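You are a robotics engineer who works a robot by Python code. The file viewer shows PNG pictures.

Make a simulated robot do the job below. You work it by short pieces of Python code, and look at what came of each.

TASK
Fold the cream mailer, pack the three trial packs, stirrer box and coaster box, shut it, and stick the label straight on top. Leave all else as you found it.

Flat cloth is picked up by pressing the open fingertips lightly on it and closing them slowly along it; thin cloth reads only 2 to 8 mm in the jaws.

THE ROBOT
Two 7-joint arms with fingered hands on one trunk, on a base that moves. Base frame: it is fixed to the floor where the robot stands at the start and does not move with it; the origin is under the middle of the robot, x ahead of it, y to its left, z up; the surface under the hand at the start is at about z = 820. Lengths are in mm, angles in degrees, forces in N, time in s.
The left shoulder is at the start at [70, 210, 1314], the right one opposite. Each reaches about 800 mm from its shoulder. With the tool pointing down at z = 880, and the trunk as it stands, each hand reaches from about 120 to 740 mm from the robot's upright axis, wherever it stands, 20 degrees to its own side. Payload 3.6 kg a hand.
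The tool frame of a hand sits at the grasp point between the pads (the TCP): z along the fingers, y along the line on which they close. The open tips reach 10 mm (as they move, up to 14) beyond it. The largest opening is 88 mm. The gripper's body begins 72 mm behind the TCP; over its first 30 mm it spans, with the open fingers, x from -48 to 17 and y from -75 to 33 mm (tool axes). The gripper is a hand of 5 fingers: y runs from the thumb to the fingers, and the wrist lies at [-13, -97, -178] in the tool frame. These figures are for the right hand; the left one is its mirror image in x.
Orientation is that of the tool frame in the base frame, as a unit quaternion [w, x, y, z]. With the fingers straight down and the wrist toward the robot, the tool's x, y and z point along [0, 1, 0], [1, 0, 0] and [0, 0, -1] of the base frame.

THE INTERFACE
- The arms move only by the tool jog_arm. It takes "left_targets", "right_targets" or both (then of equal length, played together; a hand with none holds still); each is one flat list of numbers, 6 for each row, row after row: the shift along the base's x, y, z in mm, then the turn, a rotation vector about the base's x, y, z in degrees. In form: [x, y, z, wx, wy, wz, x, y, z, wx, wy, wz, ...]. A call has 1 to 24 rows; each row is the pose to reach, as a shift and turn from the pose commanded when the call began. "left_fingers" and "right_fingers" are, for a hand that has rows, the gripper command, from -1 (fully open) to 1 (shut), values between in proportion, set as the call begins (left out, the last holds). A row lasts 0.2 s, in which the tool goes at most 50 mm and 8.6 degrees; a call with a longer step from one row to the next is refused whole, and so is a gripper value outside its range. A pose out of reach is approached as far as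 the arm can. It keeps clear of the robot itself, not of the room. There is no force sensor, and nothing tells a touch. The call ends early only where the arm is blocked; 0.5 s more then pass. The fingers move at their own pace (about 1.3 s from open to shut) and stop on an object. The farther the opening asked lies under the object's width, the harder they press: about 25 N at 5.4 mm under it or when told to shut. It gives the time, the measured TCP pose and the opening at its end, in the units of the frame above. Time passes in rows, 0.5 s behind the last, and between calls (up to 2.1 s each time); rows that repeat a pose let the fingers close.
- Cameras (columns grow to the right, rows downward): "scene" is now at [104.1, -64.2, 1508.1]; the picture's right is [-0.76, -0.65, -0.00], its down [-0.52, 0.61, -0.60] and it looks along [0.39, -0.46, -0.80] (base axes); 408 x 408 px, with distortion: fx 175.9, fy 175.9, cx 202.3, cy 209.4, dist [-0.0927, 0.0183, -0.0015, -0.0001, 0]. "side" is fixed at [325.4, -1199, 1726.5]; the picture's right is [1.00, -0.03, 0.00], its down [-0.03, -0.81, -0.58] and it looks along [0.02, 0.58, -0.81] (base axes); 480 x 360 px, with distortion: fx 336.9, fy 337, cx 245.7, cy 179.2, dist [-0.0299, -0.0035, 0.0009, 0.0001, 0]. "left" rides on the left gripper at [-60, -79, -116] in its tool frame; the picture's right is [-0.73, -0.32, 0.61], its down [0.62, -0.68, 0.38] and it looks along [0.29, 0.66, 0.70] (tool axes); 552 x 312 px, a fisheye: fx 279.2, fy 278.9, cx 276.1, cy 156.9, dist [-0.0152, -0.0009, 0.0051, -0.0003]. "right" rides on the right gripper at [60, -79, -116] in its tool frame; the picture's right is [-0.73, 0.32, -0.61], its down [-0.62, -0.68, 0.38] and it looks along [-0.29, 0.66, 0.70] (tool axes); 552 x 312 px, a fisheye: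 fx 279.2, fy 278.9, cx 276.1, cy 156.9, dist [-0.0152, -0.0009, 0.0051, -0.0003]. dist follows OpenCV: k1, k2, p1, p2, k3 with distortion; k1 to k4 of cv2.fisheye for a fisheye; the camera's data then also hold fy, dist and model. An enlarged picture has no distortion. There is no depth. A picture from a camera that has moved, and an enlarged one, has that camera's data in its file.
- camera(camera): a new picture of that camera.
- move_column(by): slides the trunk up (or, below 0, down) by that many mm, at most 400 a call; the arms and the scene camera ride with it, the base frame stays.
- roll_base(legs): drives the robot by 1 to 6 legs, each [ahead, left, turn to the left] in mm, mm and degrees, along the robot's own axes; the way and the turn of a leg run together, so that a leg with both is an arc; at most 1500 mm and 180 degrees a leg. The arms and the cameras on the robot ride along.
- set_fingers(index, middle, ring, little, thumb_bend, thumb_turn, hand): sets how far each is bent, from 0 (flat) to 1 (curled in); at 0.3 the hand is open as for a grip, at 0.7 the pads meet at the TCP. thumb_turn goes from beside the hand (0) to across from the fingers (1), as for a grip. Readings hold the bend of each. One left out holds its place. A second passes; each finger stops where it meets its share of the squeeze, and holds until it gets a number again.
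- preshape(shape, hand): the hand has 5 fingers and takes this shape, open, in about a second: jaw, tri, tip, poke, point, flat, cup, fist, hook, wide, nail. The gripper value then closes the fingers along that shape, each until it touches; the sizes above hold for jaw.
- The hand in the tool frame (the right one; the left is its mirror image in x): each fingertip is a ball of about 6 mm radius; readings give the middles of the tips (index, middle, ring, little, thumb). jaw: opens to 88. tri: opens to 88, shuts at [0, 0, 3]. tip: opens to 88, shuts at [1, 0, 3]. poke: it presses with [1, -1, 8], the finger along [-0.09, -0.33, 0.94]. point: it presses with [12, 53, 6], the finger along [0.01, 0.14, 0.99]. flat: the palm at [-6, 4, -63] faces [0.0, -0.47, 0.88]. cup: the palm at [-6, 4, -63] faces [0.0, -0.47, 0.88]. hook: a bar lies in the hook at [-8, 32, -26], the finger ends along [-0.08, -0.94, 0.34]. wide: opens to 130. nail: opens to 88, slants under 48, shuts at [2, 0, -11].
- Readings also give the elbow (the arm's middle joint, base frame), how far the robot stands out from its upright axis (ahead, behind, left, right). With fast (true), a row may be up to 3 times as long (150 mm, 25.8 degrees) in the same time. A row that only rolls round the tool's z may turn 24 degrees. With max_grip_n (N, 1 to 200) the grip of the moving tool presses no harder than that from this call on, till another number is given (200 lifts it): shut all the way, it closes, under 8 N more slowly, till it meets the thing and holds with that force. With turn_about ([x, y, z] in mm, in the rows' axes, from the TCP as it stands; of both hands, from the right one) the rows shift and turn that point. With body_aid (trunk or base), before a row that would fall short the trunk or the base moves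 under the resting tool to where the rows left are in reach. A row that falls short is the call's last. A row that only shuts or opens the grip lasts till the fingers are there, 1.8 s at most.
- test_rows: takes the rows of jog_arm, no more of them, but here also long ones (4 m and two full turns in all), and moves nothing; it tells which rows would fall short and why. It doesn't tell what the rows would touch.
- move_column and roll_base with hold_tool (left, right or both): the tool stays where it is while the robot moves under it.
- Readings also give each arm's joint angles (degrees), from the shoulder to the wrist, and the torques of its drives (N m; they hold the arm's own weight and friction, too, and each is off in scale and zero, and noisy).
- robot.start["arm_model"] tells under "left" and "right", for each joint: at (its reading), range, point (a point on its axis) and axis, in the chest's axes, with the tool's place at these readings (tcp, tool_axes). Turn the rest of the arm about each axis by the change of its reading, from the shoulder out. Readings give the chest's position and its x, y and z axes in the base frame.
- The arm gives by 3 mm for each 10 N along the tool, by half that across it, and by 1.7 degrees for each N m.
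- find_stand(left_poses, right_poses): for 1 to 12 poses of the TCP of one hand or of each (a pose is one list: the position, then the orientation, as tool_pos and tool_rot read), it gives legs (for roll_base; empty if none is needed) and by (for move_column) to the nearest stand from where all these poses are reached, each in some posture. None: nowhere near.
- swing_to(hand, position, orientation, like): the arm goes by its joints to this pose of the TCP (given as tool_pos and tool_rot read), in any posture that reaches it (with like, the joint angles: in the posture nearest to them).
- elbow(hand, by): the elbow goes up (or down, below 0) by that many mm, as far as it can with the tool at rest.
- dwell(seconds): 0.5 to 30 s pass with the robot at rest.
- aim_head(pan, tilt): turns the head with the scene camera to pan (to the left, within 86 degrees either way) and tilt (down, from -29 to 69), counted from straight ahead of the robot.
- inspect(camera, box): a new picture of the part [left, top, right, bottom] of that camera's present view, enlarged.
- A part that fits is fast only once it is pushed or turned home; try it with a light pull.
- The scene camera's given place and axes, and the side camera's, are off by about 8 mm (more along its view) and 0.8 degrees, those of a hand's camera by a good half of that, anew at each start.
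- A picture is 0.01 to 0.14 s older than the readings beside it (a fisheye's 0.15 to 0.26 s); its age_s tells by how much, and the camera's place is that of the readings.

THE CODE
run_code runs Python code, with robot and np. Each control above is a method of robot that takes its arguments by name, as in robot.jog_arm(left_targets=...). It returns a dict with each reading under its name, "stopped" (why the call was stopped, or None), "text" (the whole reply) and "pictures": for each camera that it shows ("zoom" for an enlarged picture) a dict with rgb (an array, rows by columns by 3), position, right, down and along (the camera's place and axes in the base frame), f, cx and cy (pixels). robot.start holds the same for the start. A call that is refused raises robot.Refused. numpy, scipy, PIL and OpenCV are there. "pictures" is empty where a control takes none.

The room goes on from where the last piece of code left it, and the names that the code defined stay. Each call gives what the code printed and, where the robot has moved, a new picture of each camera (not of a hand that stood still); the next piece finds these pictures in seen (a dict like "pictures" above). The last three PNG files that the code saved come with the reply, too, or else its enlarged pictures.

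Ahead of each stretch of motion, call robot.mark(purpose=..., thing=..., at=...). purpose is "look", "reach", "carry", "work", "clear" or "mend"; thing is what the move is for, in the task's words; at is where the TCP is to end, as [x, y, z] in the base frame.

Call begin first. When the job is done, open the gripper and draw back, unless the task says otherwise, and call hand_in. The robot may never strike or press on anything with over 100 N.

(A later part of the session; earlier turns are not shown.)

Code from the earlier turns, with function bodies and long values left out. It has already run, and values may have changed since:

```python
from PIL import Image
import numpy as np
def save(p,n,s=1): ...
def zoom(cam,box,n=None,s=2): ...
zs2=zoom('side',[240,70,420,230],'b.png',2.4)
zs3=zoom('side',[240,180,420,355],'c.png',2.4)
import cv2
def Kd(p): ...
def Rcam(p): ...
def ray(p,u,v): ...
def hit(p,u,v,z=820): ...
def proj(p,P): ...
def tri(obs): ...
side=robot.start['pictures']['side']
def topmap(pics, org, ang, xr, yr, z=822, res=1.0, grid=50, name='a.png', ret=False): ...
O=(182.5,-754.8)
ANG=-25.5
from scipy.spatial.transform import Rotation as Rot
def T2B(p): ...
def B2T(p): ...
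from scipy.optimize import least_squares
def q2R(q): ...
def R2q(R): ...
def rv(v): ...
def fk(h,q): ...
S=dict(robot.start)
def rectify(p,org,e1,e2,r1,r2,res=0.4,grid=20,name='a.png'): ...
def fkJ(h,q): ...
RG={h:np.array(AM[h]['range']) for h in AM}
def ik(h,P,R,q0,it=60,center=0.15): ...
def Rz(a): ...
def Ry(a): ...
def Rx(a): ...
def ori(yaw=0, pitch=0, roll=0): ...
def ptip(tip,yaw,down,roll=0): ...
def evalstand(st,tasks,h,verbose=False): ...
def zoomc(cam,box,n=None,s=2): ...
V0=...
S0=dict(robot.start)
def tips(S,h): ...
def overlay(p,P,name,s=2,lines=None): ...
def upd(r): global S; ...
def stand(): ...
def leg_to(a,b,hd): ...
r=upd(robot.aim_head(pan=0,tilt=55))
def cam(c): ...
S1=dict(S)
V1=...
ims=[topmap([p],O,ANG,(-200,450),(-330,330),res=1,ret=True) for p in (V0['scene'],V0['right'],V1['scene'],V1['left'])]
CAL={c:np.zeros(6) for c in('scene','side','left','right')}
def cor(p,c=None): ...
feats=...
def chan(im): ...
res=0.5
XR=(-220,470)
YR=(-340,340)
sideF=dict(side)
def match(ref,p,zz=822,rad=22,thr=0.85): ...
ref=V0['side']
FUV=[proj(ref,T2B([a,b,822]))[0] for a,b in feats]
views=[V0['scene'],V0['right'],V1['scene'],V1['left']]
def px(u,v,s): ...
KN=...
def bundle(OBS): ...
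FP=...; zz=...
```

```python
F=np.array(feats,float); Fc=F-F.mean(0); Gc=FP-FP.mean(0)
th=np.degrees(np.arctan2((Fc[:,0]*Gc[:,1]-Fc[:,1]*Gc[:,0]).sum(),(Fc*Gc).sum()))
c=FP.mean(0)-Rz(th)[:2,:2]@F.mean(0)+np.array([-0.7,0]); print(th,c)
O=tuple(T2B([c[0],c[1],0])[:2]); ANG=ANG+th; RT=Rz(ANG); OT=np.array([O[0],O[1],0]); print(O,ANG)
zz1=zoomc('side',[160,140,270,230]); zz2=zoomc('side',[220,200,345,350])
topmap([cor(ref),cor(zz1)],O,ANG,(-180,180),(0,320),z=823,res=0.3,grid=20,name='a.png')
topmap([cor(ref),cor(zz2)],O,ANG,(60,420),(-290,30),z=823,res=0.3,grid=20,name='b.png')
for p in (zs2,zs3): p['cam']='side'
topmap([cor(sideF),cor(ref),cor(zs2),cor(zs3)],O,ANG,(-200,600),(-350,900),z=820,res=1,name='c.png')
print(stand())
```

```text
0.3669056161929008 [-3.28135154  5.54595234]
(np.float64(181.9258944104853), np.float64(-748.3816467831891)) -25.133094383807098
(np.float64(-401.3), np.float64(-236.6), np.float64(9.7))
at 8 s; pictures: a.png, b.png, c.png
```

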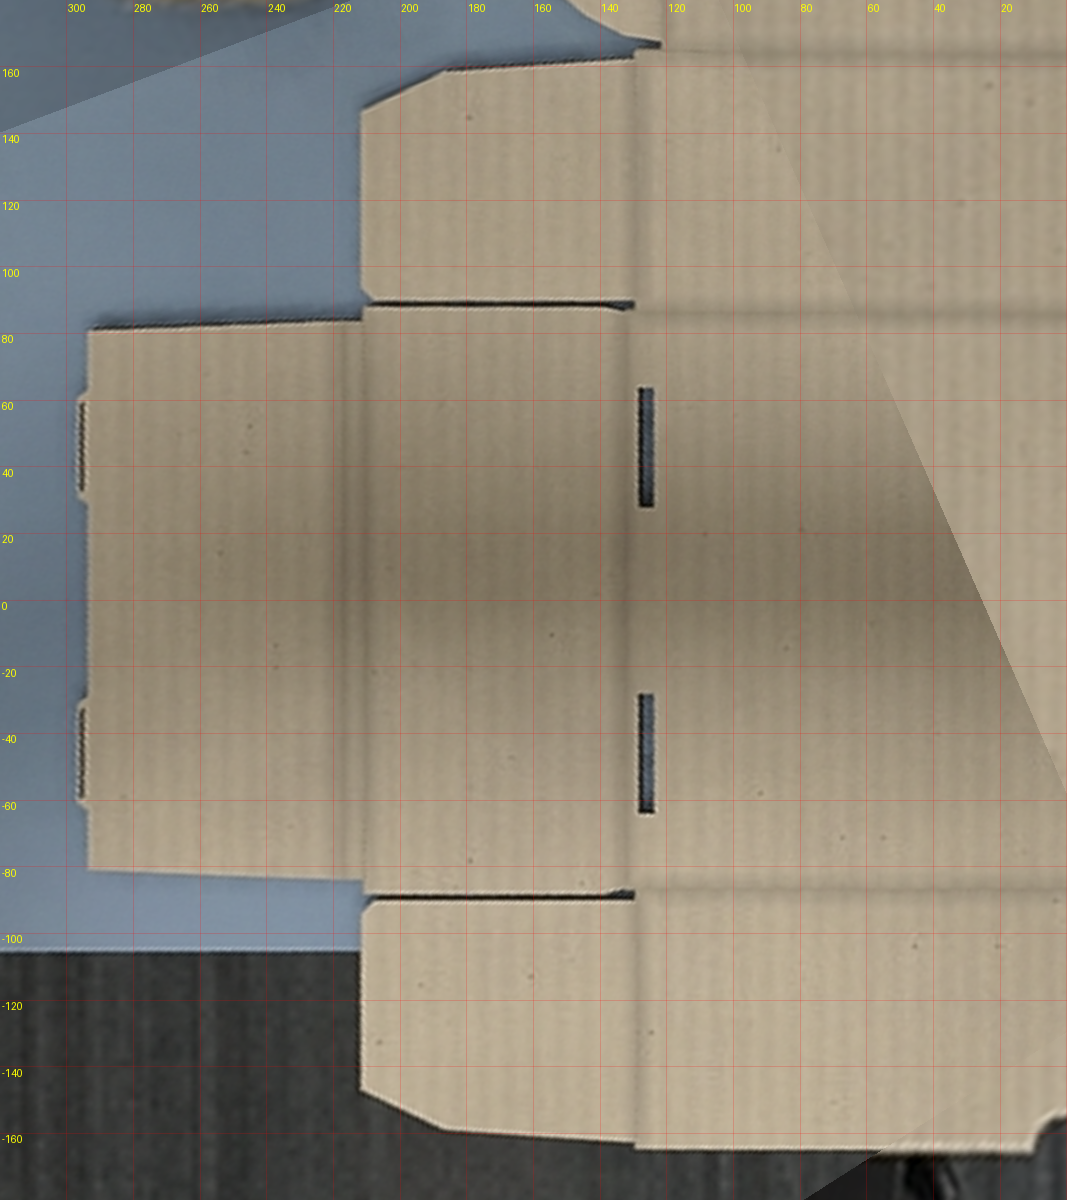

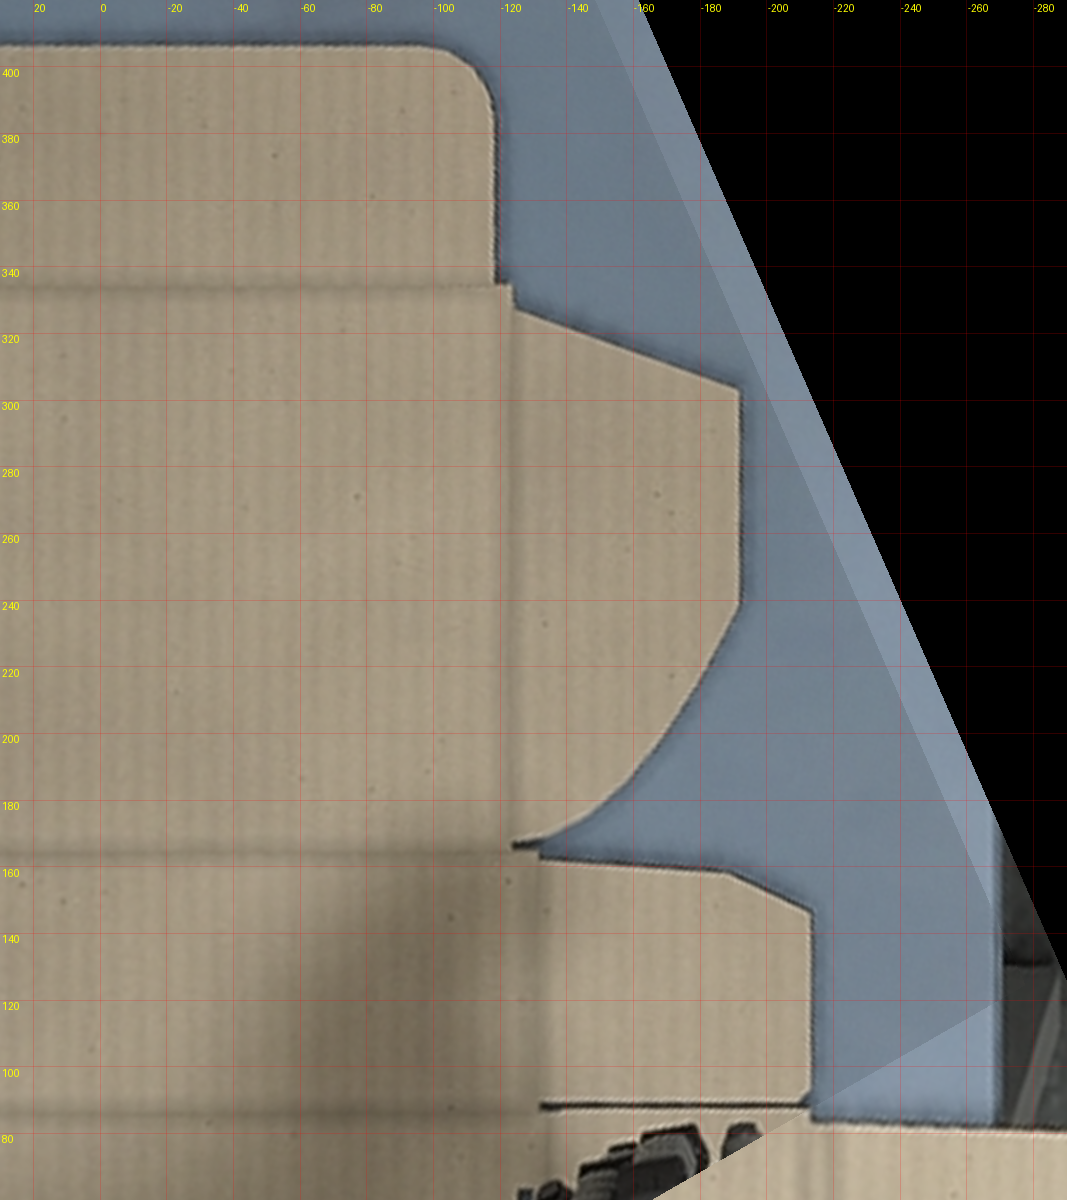

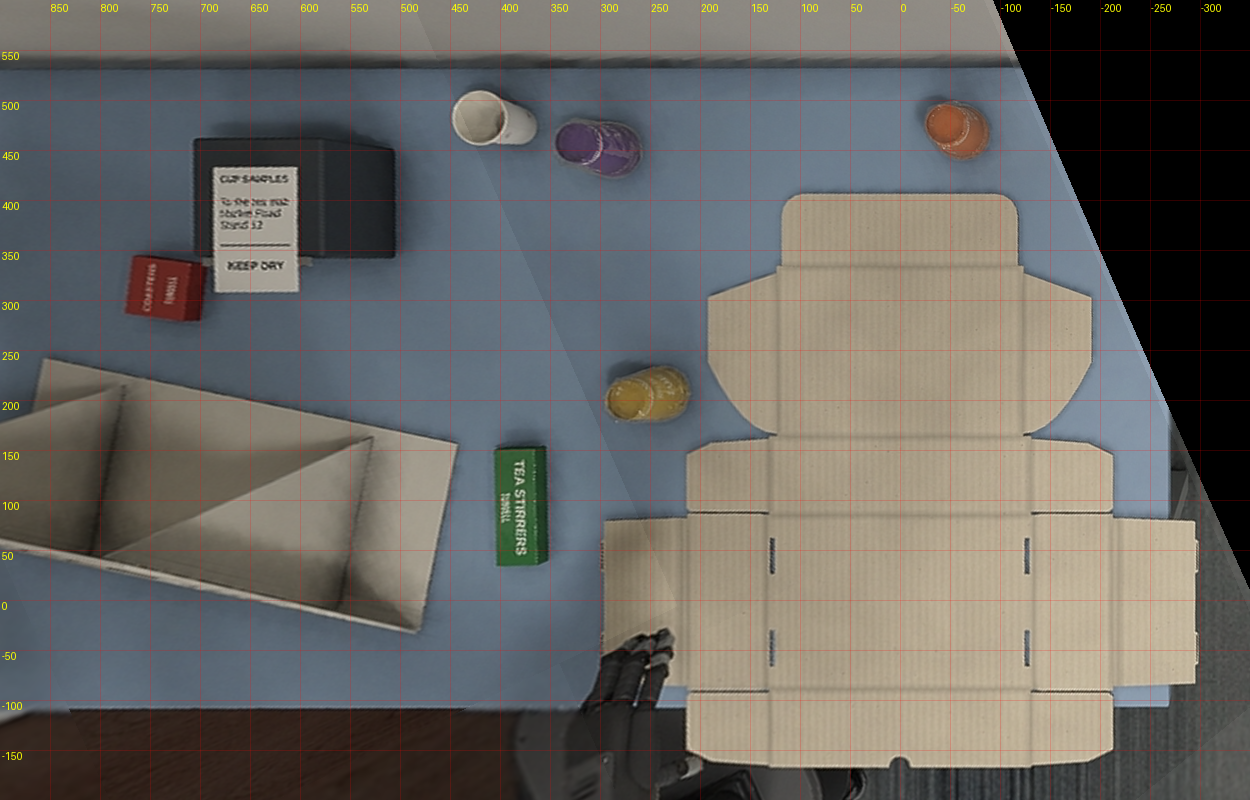

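```python
def meas(h): return B2T(S[h+'_tool_pos']), RT.T@q2R(S[h+'_tool_rot'])
CMD={}
def sync(*hs):
    for h in hs or ('left','right'): CMD[h]=meas(h)
def ang(Ra,Rb): return np.degrees(np.linalg.norm(Rot.from_matrix(Rb@Ra.T).as_rotvec()))
def seg(A,B,step=40,astep=7.5,n=None,piv=None):
    (Pa,Ra),(Pb,Rb)=A,B; Pb=np.array(Pb,float); w=Rot.from_matrix(Rb@Ra.T).as_rotvec()
    piv=np.zeros(3) if piv is None else piv
    n=n or max(1,int(np.ceil(max(np.linalg.norm(Pb-Pa)/step,np.degrees(np.linalg.norm(w))/astep))))
    out=[]
    for i in range(1,n+1):
        t=i/n; R=Rot.from_rotvec(w*t).as_matrix()@Ra; out.append(((1-t)*(Pa+Ra@piv)+t*(Pb+Rb@piv)-R@piv,R))
    return out
def path(h,wps,step=40,start=None,piv=None):
    cur=start or CMD[h]; out=[]
    for w in wps:
        out+=seg(cur,(w[0],w[1]),w[2] if len(w)>2 else step,piv=piv); cur=out[-1]
    return out
def rows(h,L):
    P0,R0=CMD[h]; o=[]
    for P,R in L: o+=list(RT@(P-P0))+list(RT@np.degrees(Rot.from_matrix(R@R0.T).as_rotvec()))
    return [float(x) for x in o]
def rep():
    for h in ('left','right'):
        P,R=meas(h); print(h,P.round(1),'err',(P-CMD[h][0]).round(1),round(ang(R,CMD[h][1]),1),'w',S[h+'_width'],'q',np.round(S[h+'_joint angles']),'elb',B2T(S[h+'_elbow']).round())
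def play(left=None,right=None,quiet=False,**kw):
    D={h:list(L) for h,L in (('left',left),('right',right)) if L}
    n=max(len(L) for L in D.values())
    for h in D: D[h]+= [D[h][-1]]*(n-len(D[h]))
    k=int(np.ceil(n/24)); m=int(np.ceil(n/k))
    for i in range(0,n,m):
        a={h+'_targets':rows(h,L[i:i+m]) for h,L in D.items()}
        r=upd(robot.jog_arm(**a,**(kw if i==0 else {k:v for k,v in kw.items() if 'fingers' not in k})))
        for h,L in D.items(): CMD[h]=L[min(i+m,n)-1]
        bad=[h for h in D if np.linalg.norm(meas(h)[0]-CMD[h][0])>15]
        if r.get('stopped') or bad:
            print('TROUBLE',bad,r['text'][:600]); rep(); raise RuntimeError('stopped')
    if not quiet: rep()
    return r
def test(left=None,right=None):
    a={}
    for h,L in (('left',left),('right',right)):
        if L:
            idx=np.unique(np.linspace(0,len(L)-1,min(24,len(L))).round().astype(int)); 
            print(h,len(L),robot.test_rows(**{h+'_targets':rows(h,[L[i] for i in idx])})['text'][:500])
def mark(p,t,P): robot.mark(purpose=p,thing=t,at=[float(x) for x in T2B(P)])
def ttips(h): return B2T(tips(S,h))
mark('reach','cream mailer',(0,45,831))
upd(robot.move_column(by=-70))
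r=upd(robot.set_fingers(hand='right',index=0,middle=1,ring=1,little=1,thumb_bend=0.3,thumb_turn=0))
print(S['right_bend'],S['right_fingertips']); sync(); rep()
TIP=np.array(S['right_fingertips'][0])
L=path('left',[((0,45,870),ori(-15))])
Rr=path('right',[ptip((225,-430,850),78,22)])
test(L,Rr)
```

```text
[0.06, 0.92, 0.89, 0.85, 0.29, 0.25] [[9.8, 74.0, -12.7], [-8.3, -16.2, -34.9], [-19.1, -19.6, -34.2], [-28.3, -17.2, -29.8], [82.1, -37.4, -41.9]]
left [  74.2 -226.2  934.6] err [0. 0. 0.] 0.0 w 87.8 q [  83.    8. -108.  102.   42.  -81.  105.] elb [ -71.   50. 1199.]
right [ -83.1 -836.3  951.1] err [0. 0. 0.] 0.0 w 120.7 q [-51.  43.  69.  91.  88. -70. -45.] elb [-410. -686. 1107.]
left 8 every row is in reach
left fingertips at the last pose, as now bent (base frame): [[234.0, -741.0, 868.0], [243.0, -731.0, 867.0], [252.0, -721.0, 870.0], [259.0, -709.0, 886.0], [161.0, -674.0, 869.0]]
right 12 right hand would fall short: row 12 (row 12: joint 6 at its end (1 is at the shoulder); short by 8.0 mm and 1.0 degrees; the last pose is in reach with the trunk moved by -150.0 mm; with body_aid the robot looks for a place from which the rows are in reach)
right fingertips at the last pose, as now bent (base frame): [[203.0, -1234.0, 850.0], [160.0, -1318.0, 848.0], [168.0, -1327.0, 847.0], [177.0, -1330.0, 843.0], [75.0, -1282.0, 851.0]]
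at 12 s; pictures: scene, right, left, side
```

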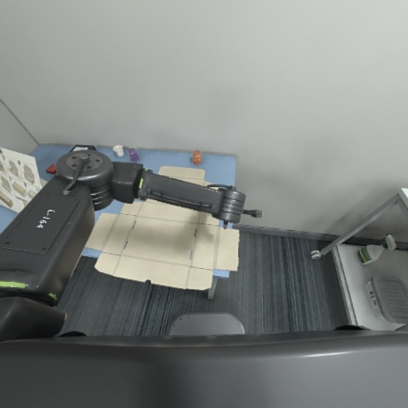

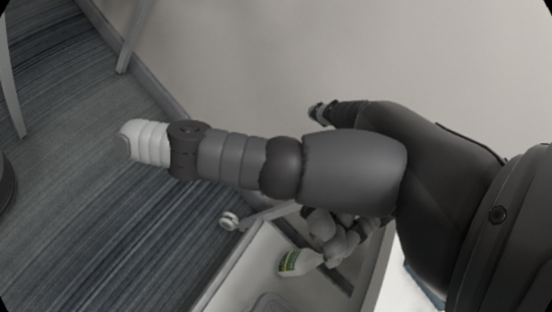

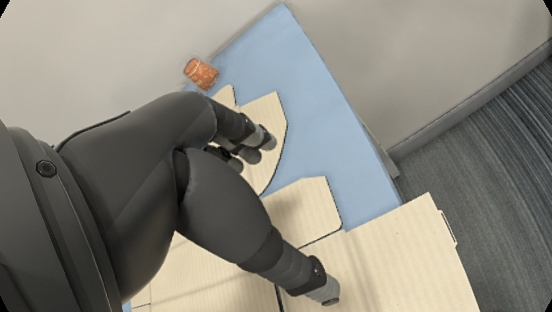

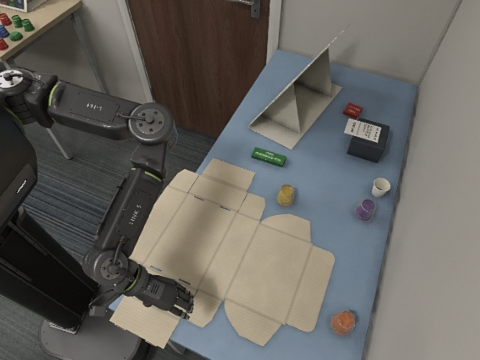

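```python
def chest():
    return B2T(S['chest position']), RT.T@Rot.from_matrix(np.array(S['chest axes']).T).as_matrix()
def ikT(h,pose,q0=None,it=60,center=.15):
    c,Rc=chest(); q,e,mg,pts=ik(h,Rc.T@(np.array(pose[0])-c),Rc.T@pose[1],S[h+'_joint angles'] if q0 is None else q0,it,center)
    return q,e,mg,pts@Rc.T+c
def sols(h,pose,n=25):
    rng=np.random.default_rng(0); out=[]
    for i in range(n):
        lo,hi=RG[h].T; q,e,mg,pts=ikT(h,pose,lo+(hi-lo)*rng.uniform(.15,.85,7),90)
        if e<1 and not any(np.abs(q-o[0]).max()<20 for o in out): out.append((q,mg,pts[3]))
    for o in sorted(out,key=lambda o:-o[1]): print(h,o[0].round(),round(o[1]),'elbow',o[2].round())
def follow(h,L,q0=None,every=1):
    q=S[h+'_joint angles'] if q0 is None else q0
    for i,p in enumerate(L):
        q,e,mg,pts=ikT(h,p,q,30)
        if i%every==0 or i==len(L)-1: print(i,np.round(p[0]),q.round(),round(e,1),round(mg),'elb',pts[3].round(),'wr',pts[5].round())
    return q
sols('right',ptip((225,-430,850),78,22)); sols('right',ptip((225,-277,805),78,20)); sols('left',((0,45,870),ori(-15))); sols('left',((0,-120,830),ori(-15)))
print(robot.camera(camera='right').keys())
```

```text
right [  51.   16.  -28.   11.   97.  -66. -109.] 9 elbow [ -41. -462. 1074.]
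right [ 51.  17. -42.  11. -70.  65.  71.] 9 elbow [ -41. -462. 1074.]
right [  60.   17. -137.   11. -153.  -62. -118.] 9 elbow [ -41. -462. 1075.]
right [ 55.  19. -83.  11. -28.  62.  68.] 9 elbow [ -41. -462. 1074.]
right [  50.   11.   21.   11.   48.  -71. -111.] 9 elbow [ -41. -462. 1074.]
right [ 59.   8. 121.  11. 130.  71.  60.] 9 elbow [ -41. -461. 1074.]
right [  54.    8.   72.   11.   -1.  -73. -116.] 8 elbow [ -41. -462. 1074.]
left [ 37.  65. -68. 119.  35. -47.  41.] 25 elbow [-309.  260. 1125.]
left [  45.   66.  -77.  119. -146.   45. -135.] 18 elbow [-300.  264. 1141.]
left [  4.  44. -22. 119.  36. -64.  12.] 17 elbow [-360.  192. 1018.]
left [  -3.   16.    0.  119. -152.   80.  165.] 1 elbow [-365.   67.  947.]
left [ 52.  38. -95. 116.  15. -62.  70.] 19 elbow [-195.  180. 1083.]
left [ 34.  37. -74. 116.  13. -66.  54.] 15 elbow [-242.  167. 1031.]
left [  5.  18. -37. 116.   7. -72.  19.] 9 elbow [-334.   68.  949.]
dict_keys(['stopped', 'text', 'taken', 'pictures'])
at 12 s; pictures: none, as the robot has not moved
```

```python
TIP=np.array([11,84,-18.])
def best(st,tip,yaws,downs,rolls=(0,)):
    x,y,hd,zc=st; Rb=Rz(hd); c=np.array([x,y,zc]); o=[]
    for yw in yaws:
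      row=[]
      for d in downs:
        P,R=ptip(tip,yw,d); q,e,mg,pts=ik('right',Rb.T@(P-c),Rb.T@R,[25,30,20,80,40,-40,-70],50); row.append(int(mg if e<2 else -e))
      o.append(row)
    return o
for st in [(-401,-72,9.7,1244),(-401,-72,9.7,1170),(-380,-170,15,1200)]:
    print(st)
    for n,tip,yaws,downs in [('lid0',(215,-112,805),(50,65,80),(15,25)),('lid120',(25,-100,940),(50,65,80),(15,25)),('fw0',(-143,-100,805),(50,70,90),(15,25)),('fw120',(-65,-100,875),(50,70,90),(15,30)),
      ('earF',(-95,-185,860),(50,70,90),(30,50)),('earB',(95,-185,860),(50,70,90),(30,50)),('earB2',(30,-120,860),(50,70,90),(30,50)),('side0',(0,-271,805),(30,60,90),(10,25)),('side90',(0,-140,960),(30,60,90),(10,25))]:
        print('  ',n,best(st,tip,yaws,downs))
```

```text
(-401, -72, 9.7, 1244)
   lid0 [[36, 31], [24, 25], [-15, 13]]
   lid120 [[12, 7], [21, 16], [28, 27]]
   fw0 [[13, 11], [23, 21], [30, 28]]
   fw120 [[14, 4], [22, 12], [28, 23]]
   earF [[8, -11], [16, 5], [25, 12]]
   earB [[29, 20], [27, 20], [17, 17]]
   earB2 [[19, 15], [29, 19], [24, 19]]
   side0 [[27, 27], [20, 27], [3, 15]]
   side90 [[1, -53], [16, 8], [21, 24]]
(-401, -72, 9.7, 1170)
   lid0 [[32, 27], [25, 24], [12, 15]]
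   lid120 [[1, -8], [11, 8], [23, 20]]
   fw0 [[5, 2], [14, 6], [22, 14]]
   fw120 [[0, -68], [9, 1], [22, 13]]
   earF [[-39, -101], [4, -32], [14, 4]]
   earB [[22, 17], [26, 17], [16, 13]]
   earB2 [[8, 8], [20, 16], [23, 16]]
   side0 [[25, 14], [20, 24], [7, 16]]
   side90 [[-105, -160], [5, 0], [20, 22]]
(-380, -170, 15, 1200)
   lid0 [[37, 29], [31, 27], [21, 22]]
   lid120 [[1, -11], [8, 5], [18, 14]]
   fw0 [[9, 9], [17, 10], [23, 15]]
   fw120 [[4, -27], [9, 1], [19, 11]]
   earF [[-53, -108], [-4, -63], [8, 0]]
   earB [[17, 14], [29, 18], [23, 17]]
   earB2 [[8, 6], [17, 15], [26, 18]]
   side0 [[16, 11], [28, 23], [17, 26]]
   side90 [[-62, -116], [0, -44], [21, 14]]
at 12 s; pictures: none, as the robot has not moved
```

```python
r=upd(robot.set_fingers(hand='right',thumb_bend=0.85,thumb_turn=0.9))
print(S['right_bend'],S['right_fingertips'])
TIP=np.array(S['right_fingertips'][0])
L=path('left',[((0,45,850),ori(-15))],step=26)
Rr=path('right',[ptip((190,-450,850),62,22)])
test(L,Rr)
play(L,Rr,left_fingers=-0.27)
print(S['right_bend'],S['right_fingertips'],S['left_fingertips']); print(ttips('left').round(1))
```

```text
[0.0, 1.0, 0.99, 0.94, 0.91, 0.85] [[10.2, 81.6, -19.7], [-8.3, -5.5, -48.0], [-20.9, -9.4, -52.0], [-28.6, -14.7, -48.0], [17.7, 14.1, -10.3]]
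left 12 every row is in reach
left fingertips at the last pose, as now bent (base frame): [[234.0, -741.0, 848.0], [243.0, -731.0, 847.0], [252.0, -721.0, 850.0], [259.0, -709.0, 866.0], [161.0, -674.0, 849.0]]
right 11 every row is in reach
right fingertips at the last pose, as now bent (base frame): [[162.0, -1237.0, 850.0], [100.0, -1307.0, 855.0], [104.0, -1319.0, 858.0], [105.0, -1328.0, 852.0], [107.0, -1268.0, 823.0]]
left [ -0.9  46.4 849.3] err [-0.9  1.4 -0.7] 0.2 w 54.1 q [  80.   61. -124.  117.   19.  -34.   74.] elb [-244.  262. 1200.]
right [ 164.  -518.   806.7] err [-0.4  1.9 -3.2] 0.3 w 52.5 q [ 15.  38.  -2.  62.  90. -67. -83.] elb [-176. -600. 1020.]
[0.0, 1.0, 1.0, 1.0, 0.9, 0.9] [[9.6, 82.0, -21.3], [-8.3, -5.5, -48.0], [-21.1, -7.4, -53.3], [-29.8, -7.6, -55.7], [11.9, 15.2, -9.4]] [[-5.2, 34.4, 3.2], [8.7, 33.7, 3.4], [22.7, 33.2, -0.2], [35.5, 36.4, -9.9], [0.0, -33.6, 2.8]]
[[ 30.9  32.4 846. ]
 [ 33.9  46.  845.8]
 [ 37.   59.7 849.4]
 [ 43.5  71.2 859.1]
 [-33.4  55.1 846.6]]
at 17 s; pictures: scene, right, left, side
```

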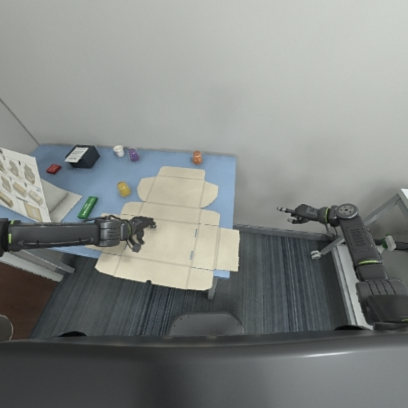

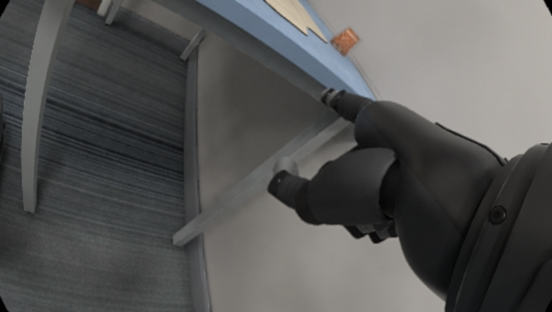

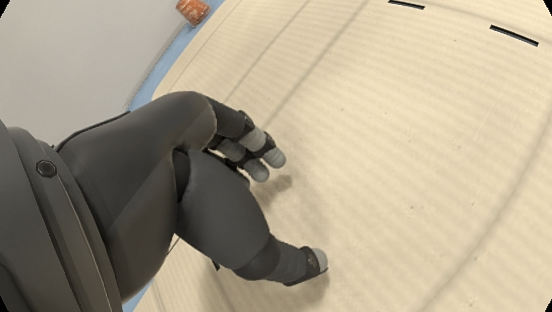

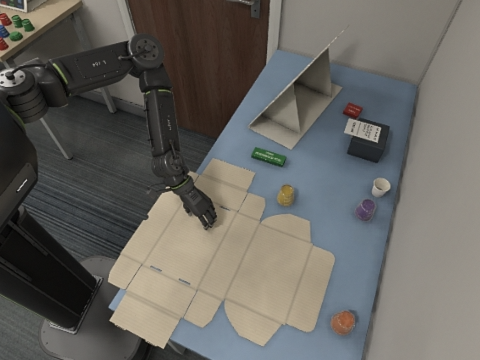

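```python
TIP=np.array(S['right_fingertips'][0])
print(S['left_joint torques'])
play(path('left',[((0,45,836),ori(-15),10),((0,45,830),ori(-15),3)]))
print(S['left_joint torques'],ttips('left').round(1),S['left_fingertips'])
BP=np.array([0,-150,-10.])
def W(p,bp=None):
    bp=BP if bp is None else bp
    return np.array(p,float)@Rz(bp[2]).T+[bp[0],bp[1],0]
def Wp(pose,bp=None):
    bp=BP if bp is None else bp
    return W(pose[0],bp),Rz(bp[2])@pose[1]
hold=(np.array([0,45,830.]),ori(-15))
L=path('left',[Wp(hold,BP*0.25)],step=10)
mark('work','cream mailer',Wp(hold)[0])
play(L)
print(S['left_joint torques'],ttips('left').round(1))
topmap([cor(zoomc('side',[60,130,350,360]))],O,ANG,(-220,520),(-480,330),z=823,res=0.8,name='a.png')
```

```text
[11.36, 2.0, 3.68, 1.65, -0.15, 0.36, 0.0]
left [ -1.5  46.  832.2] err [-1.5  1.   2.2] 0.2 w 53.6 q [  77.   60. -122.  114.   15.  -33.   76.] elb [-242.  258. 1196.]
right [ 162.6 -519.5  806.7] err [-1.8  0.3 -3.2] 0.3 w 52.5 q [ 15.  38.  -2.  62.  90. -67. -83.] elb [-176. -600. 1020.]
[8.1, 1.55, 2.46, 0.71, 0.0, 0.47, 0.02] [[ 30.4  32.  829.1]
 [ 32.2  47.  829.4]
 [ 36.5  59.3 832.5]
 [ 42.8  70.8 842.2]
 [-33.9  54.7 829.3]] [[-5.2, 34.4, 3.2], [9.7, 32.3, 2.9], [22.7, 33.2, -0.2], [35.5, 36.4, -9.9], [0.0, -33.6, 2.8]]
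left [2.000e-01 7.300e+00 8.325e+02] err [-1.8 -0.1  2.5] 0.2 w 46.7 q [  75.   55. -120.  116.   16.  -38.   76.] elb [-221.  244. 1182.]
right [ 162.7 -519.6  806.6] err [-1.7  0.3 -3.3] 0.3 w 52.5 q [ 15.  38.  -2.  62.  90. -67. -83.] elb [-176. -600. 1020.]
[8.99, 1.58, 2.71, 1.39, -0.02, 0.62, 0.02] [[ 25.6  -6.1 829.8]
 [ 33.5   6.7 829.7]
 [ 38.6  19.1 832.7]
 [ 45.5  30.4 842.4]
 [-27.1  16.  829. ]]
at 19 s; pictures: scene, left, side, a.png
```

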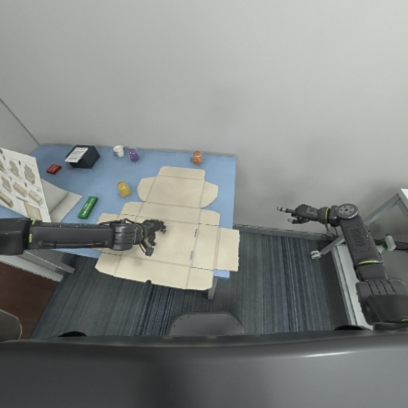

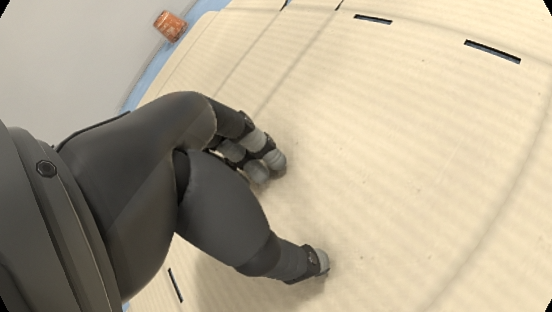

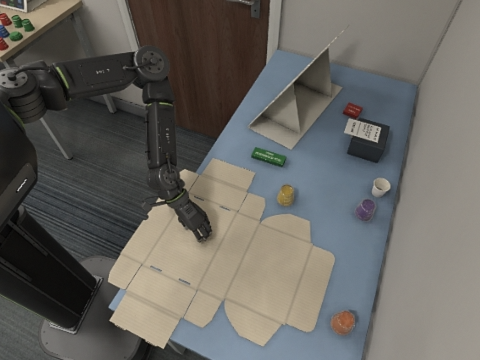

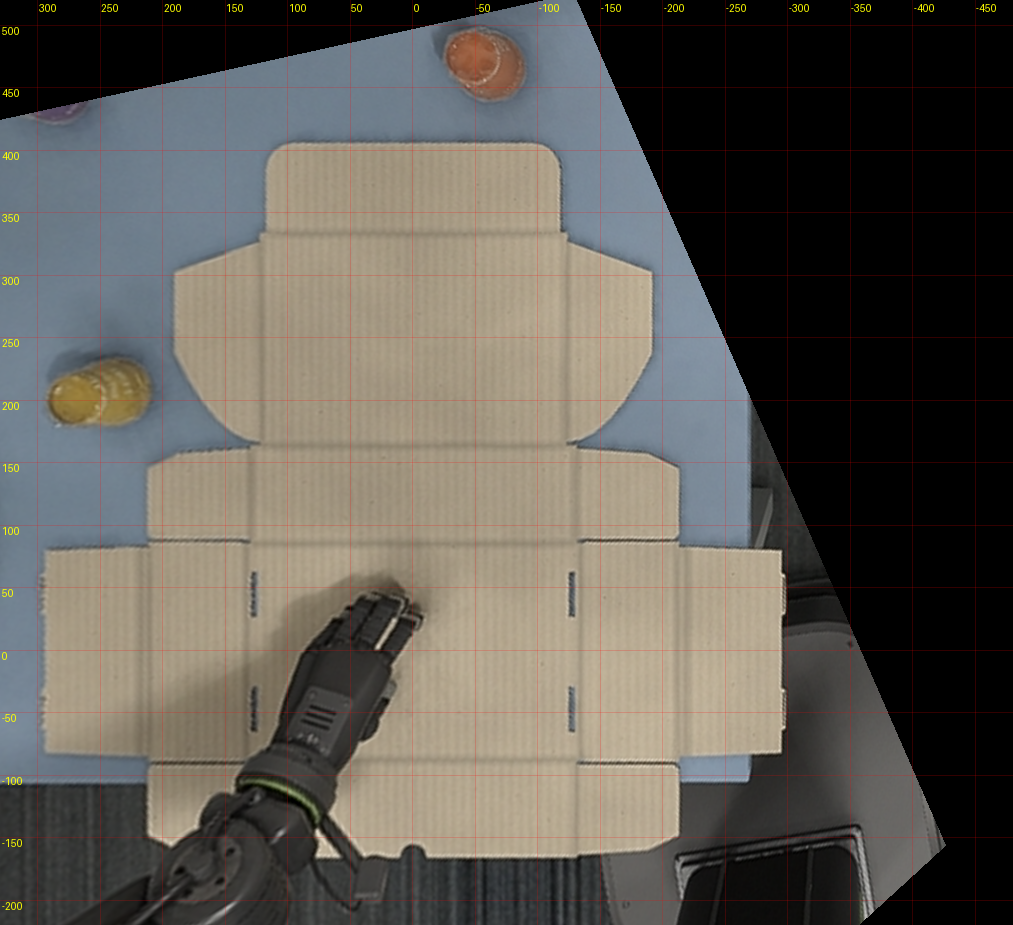

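```python
zoomc('left',[215,115,315,195],'a.png',1.6)
zoomc('left',[265,225,355,300],'b.png',1.6)
zoomc('scene',[115,205,175,265],'c.png',2)
```

```text
at 20 s; pictures: a.png, b.png, c.png
```

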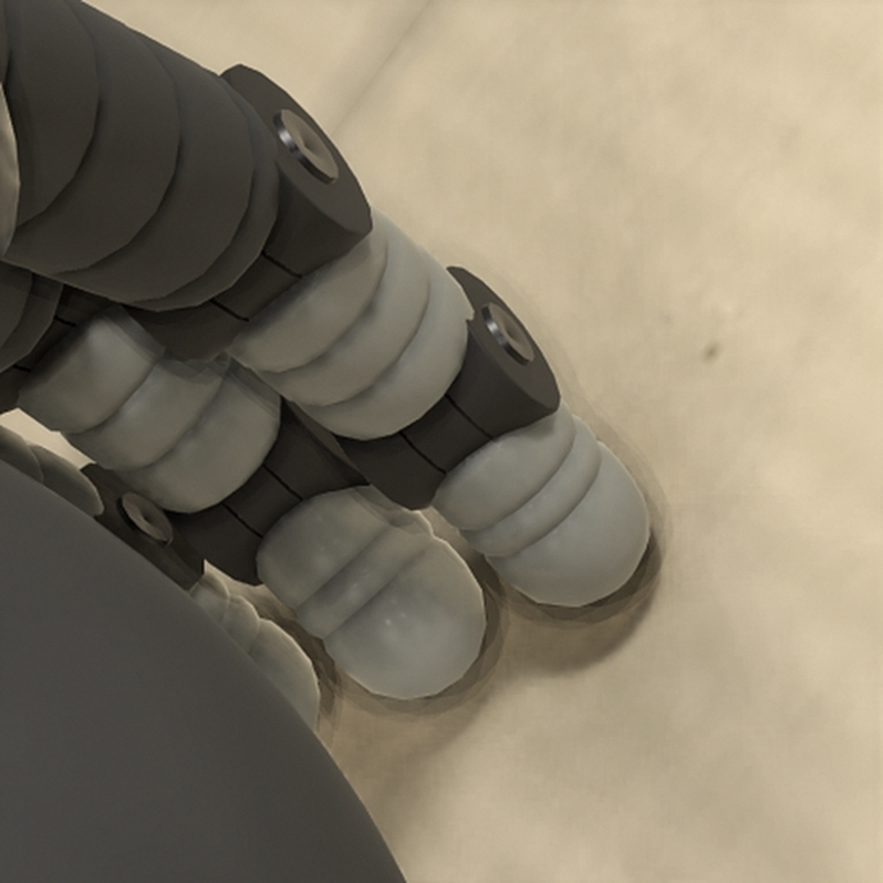

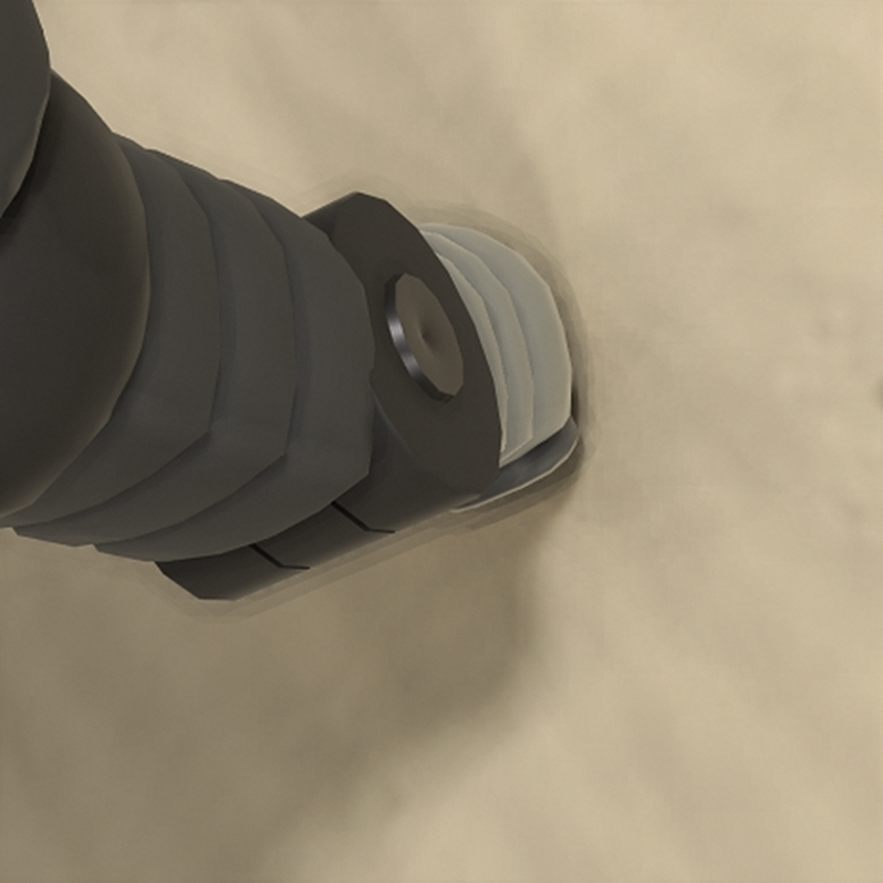

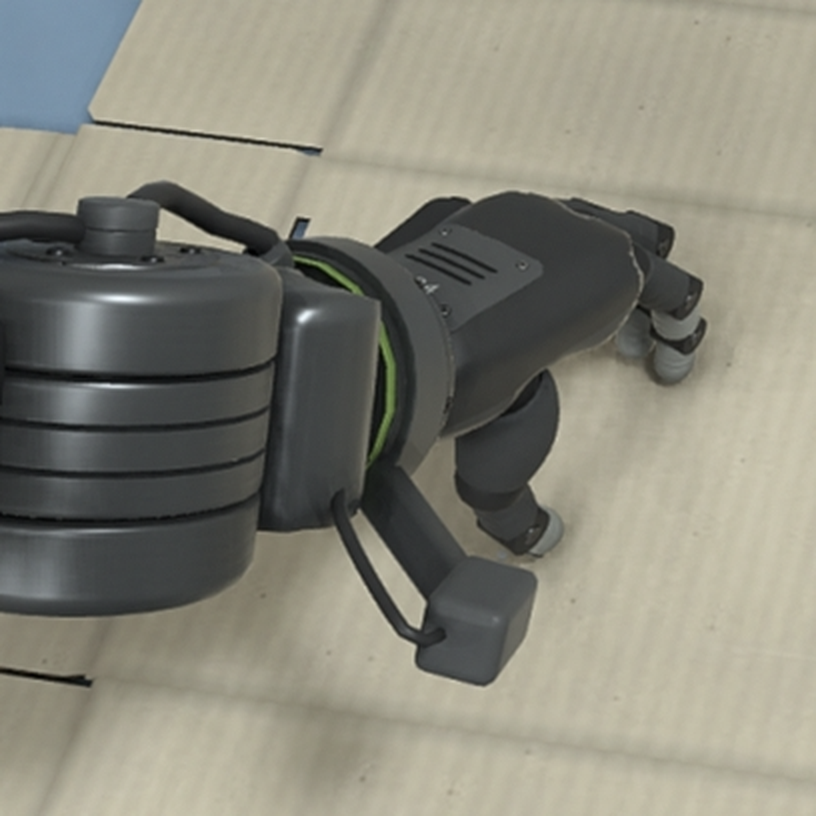

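```python
mark('mend','cream mailer',(20,20,820))
play(path('left',[((15,25,838),ori(-15),10)]),quiet=True)
upd(robot.preshape(shape='wide',hand='left')); print(S['left_fingertips'],S['left_width']); rep(); print(ttips('left').round(1))
zoomc('left',[200,60,420,312],'a.png',1.6)
```

```text
[[-4.9, 70.4, -10.5], [8.9, 68.5, -10.2], [23.4, 68.7, -11.4], [38.2, 63.3, -29.4], [0.0, -70.0, -12.3]] 127.6
left [ 14.1  25.2 839.3] err [-0.9  0.2  1.3] 0.4 w 127.6 q [  77.   56. -121.  114.   19.  -36.   74.] elb [-229.  253. 1188.]
right [ 162.9 -519.4  806.6] err [-1.5  0.5 -3.3] 0.3 w 52.5 q [ 15.  38.  -2.  62.  90. -67. -83.] elb [-176. -600. 1020.]
[[ 80.7   1.8 850. ]
 [ 82.5  15.6 849.7]
 [ 86.5  29.6 850.9]
 [ 85.2  45.3 868.9]
 [-53.4  43.7 851.4]]
at 22 s; pictures: scene, left, side, a.png
```

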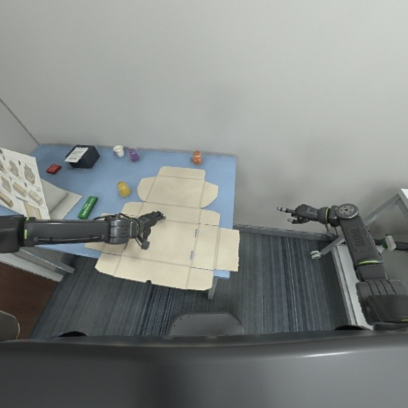

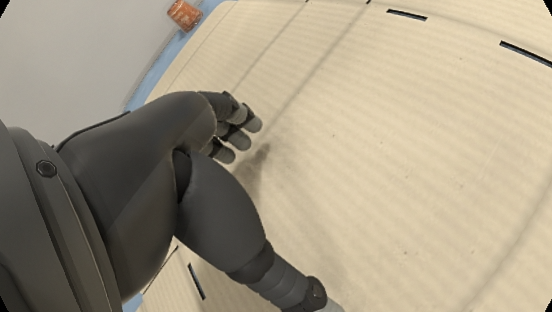

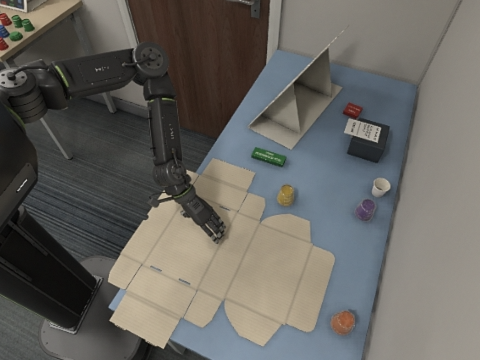

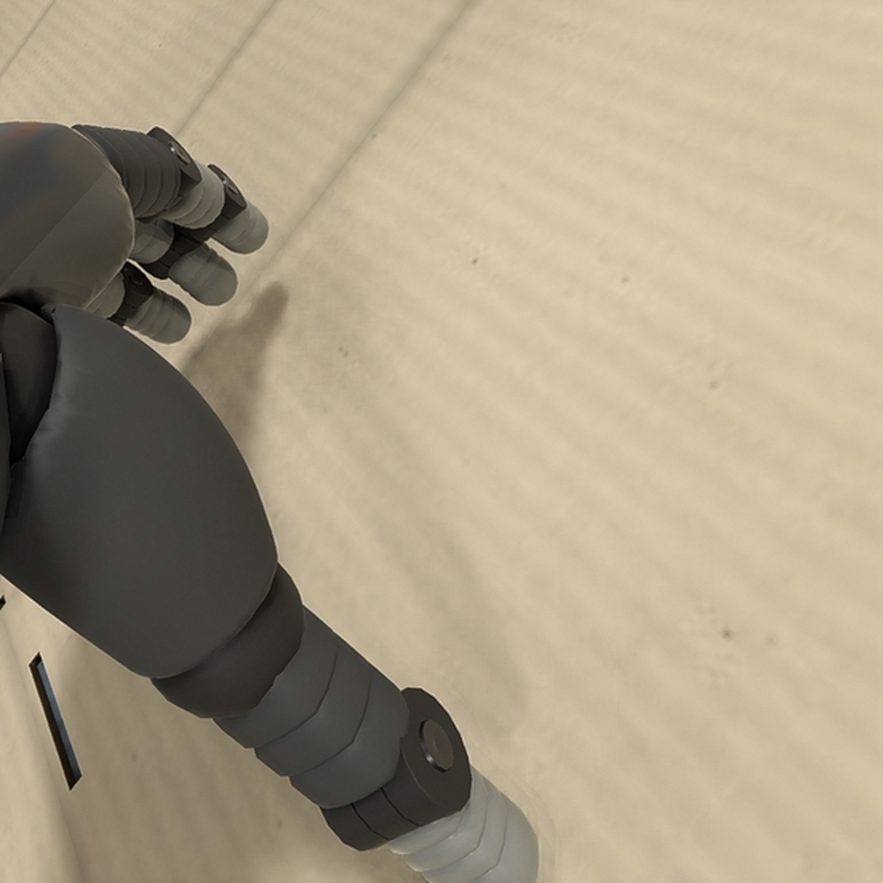

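```python
hold=(np.array([15,25,813.5]),ori(-15))
mark('work','cream mailer',Wp(hold)[0])
play(path('left',[((15,25,820),ori(-15),10),(hold[0],hold[1],3.5),Wp(hold,BP*0.2)+(10,)]))
print(S['left_joint torques'],ttips('left').round(1))
topmap([cor(zoomc('side',[60,130,350,360]))],O,ANG,(-220,520),(-480,330),z=823,res=0.8,name='a.png')
```

```text
left [ 13.8  -5.2 816.1] err [-2.1  0.3  2.6] 0.6 w 129.5 q [  72.   51. -119.  111.   14.  -38.   79.] elb [-208.  234. 1166.]
right [ 162.7 -519.4  806.7] err [-1.7  0.5 -3.2] 0.3 w 52.5 q [ 15.  38.  -2.  63.  90. -67. -82.] elb [-176. -603. 1018.]
[8.88, 0.55, 2.55, 0.95, 0.09, 0.75, 0.0] [[ 80.5 -30.1 829.1]
 [ 85.3 -16.9 827.8]
 [ 88.4  -3.  830.6]
 [ 89.1  13.5 850.3]
 [-54.9  13.8 828. ]]
at 24 s; pictures: scene, left, side, a.png
```

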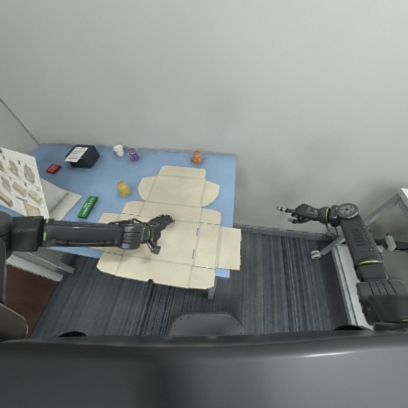

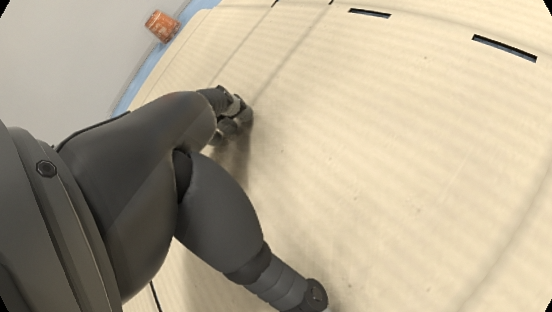

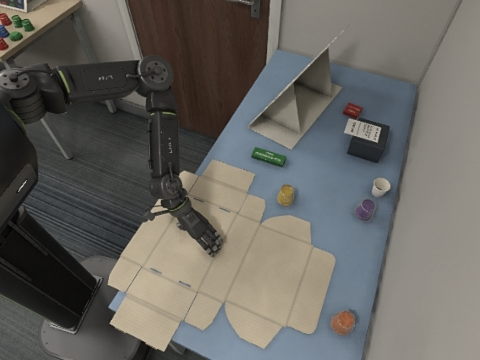

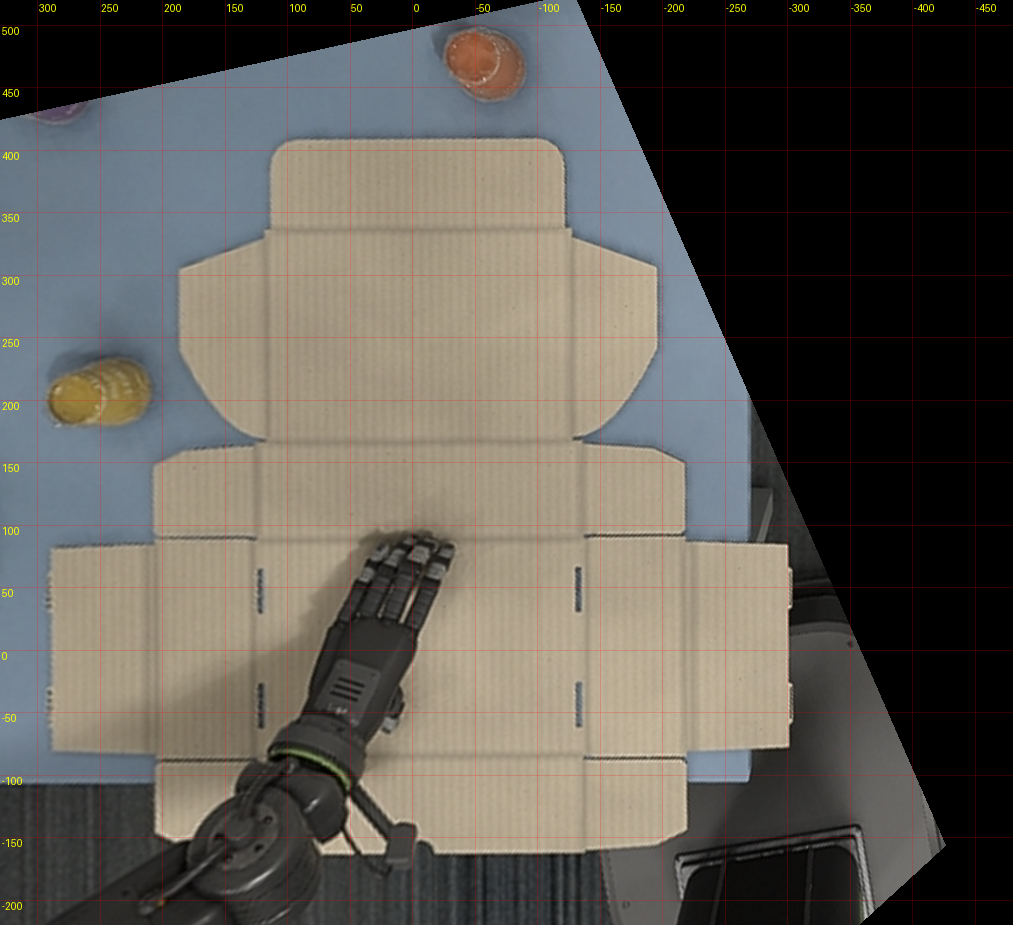

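```python
B0=np.array([3,-5.5,0.2])
R=ori(-33.6); ft=np.array([-4.9,70.4,-10.5])
def pushpose(gap,z): 
    P=np.array([130,212+5.5+gap,z])-R@ft; return P,R
print([ (pushpose(9,826)[0]+R@np.array(t)).round(1) for t in S['left_fingertips']])
P=CMD['left'][0]
up=Wp(pushpose(9,850),B0); dn=Wp(pushpose(9,823),B0)
L=path('left',[(P+[0,10,22],CMD['left'][1],15),up+(40,),Wp(pushpose(9,830),B0)+(12,),dn+(4,)])
test(L)
mark('mend','cream mailer',dn[0])
play(L); print(S['left_joint torques'],ttips('left').round(1))
topmap([cor(zoomc('side',[160,130,330,260]))],O,ANG,(-120,280),(50,450),z=823,res=0.5,name='a.png')
```

```text
[array([130.7, 226.4, 827.9]), array([139.2, 237.6, 826.6]), array([146.2, 250. , 829.4]), array([151.8, 265.4, 849.1]), array([ 13.9, 307.7, 828. ])]
left 13 every row is in reach
left fingertips at the last pose, as now bent (base frame): [[394.0, -603.0, 825.0], [407.0, -596.0, 824.0], [418.0, -588.0, 827.0], [429.0, -576.0, 846.0], [324.0, -480.0, 826.0]]
left [ 74.8 264.6 813.6] err [-1.4  0.3  1.1] 0.2 w 129.5 q [ 36.  49. -39.  53.  96. -54. -66.] elb [-261.  225. 1082.]
right [ 162.8 -519.2  806.8] err [-1.6  0.7 -3.1] 0.4 w 52.5 q [ 15.  38.  -2.  63.  90. -67. -82.] elb [-177. -605. 1019.]
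[11.32, 8.33, 3.27, 1.86, 0.35, 0.39, -0.04] [[131.6 221.7 826.2]
 [140.1 233.2 824.9]
 [147.  245.4 827.7]
 [152.4 260.9 847.4]
 [ 15.6 304.2 826.4]]
at 28 s; pictures: scene, left, side, a.png
```

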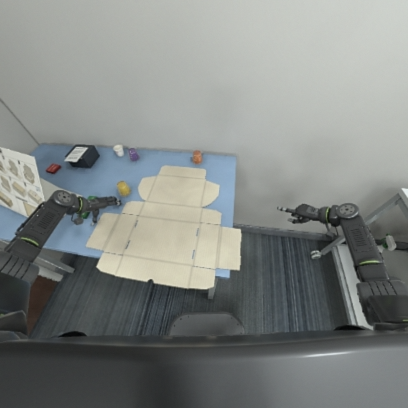

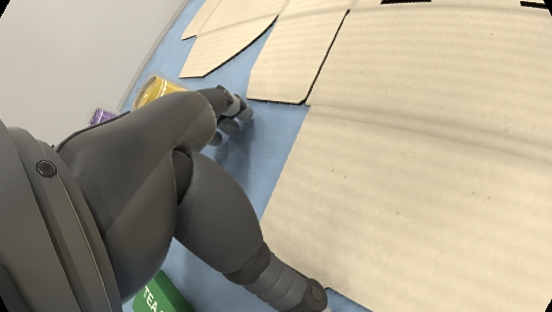

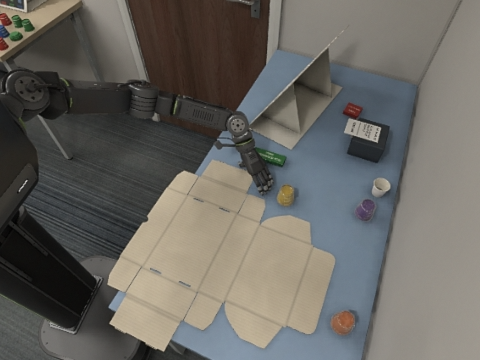

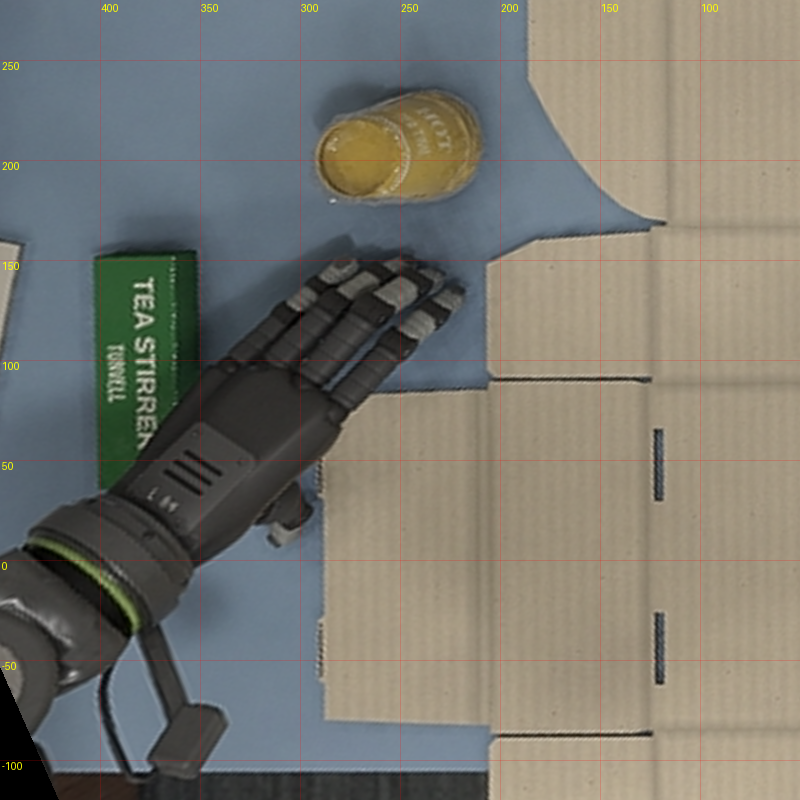

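```python
BP=np.array([0,-160,-6.])
pp=pushpose(0,822)
L=path('left',[Wp(pp,B0)+(5,),Wp(pp,B0+(BP-B0)*.25)+(12,)])
mark('work','cream mailer',Wp(pp)[0])
play(L); print(ttips('left').round(1))
topmap([cor(zoomc('side',[60,130,350,360]))],O,ANG,(-220,520),(-480,330),z=823,res=0.8,name='a.png')
```

```text
left [ 80.1 215.7 813.5] err [-2.3  1.1  2. ] 0.7 w 130.0 q [ 33.  49. -41.  63.  92. -51. -58.] elb [-270.  223. 1079.]
right [ 162.6 -519.1  806.8] err [-1.8  0.8 -3.1] 0.4 w 52.5 q [ 15.  38.  -2.  63.  90. -67. -82.] elb [-177. -604. 1020.]
[[134.5 171.9 826.2]
 [144.6 181.9 826.5]
 [151.7 194.8 828.2]
 [157.4 210.4 847.9]
 [ 21.8 256.9 825.6]]
at 30 s; pictures: scene, left, side, a.png
```

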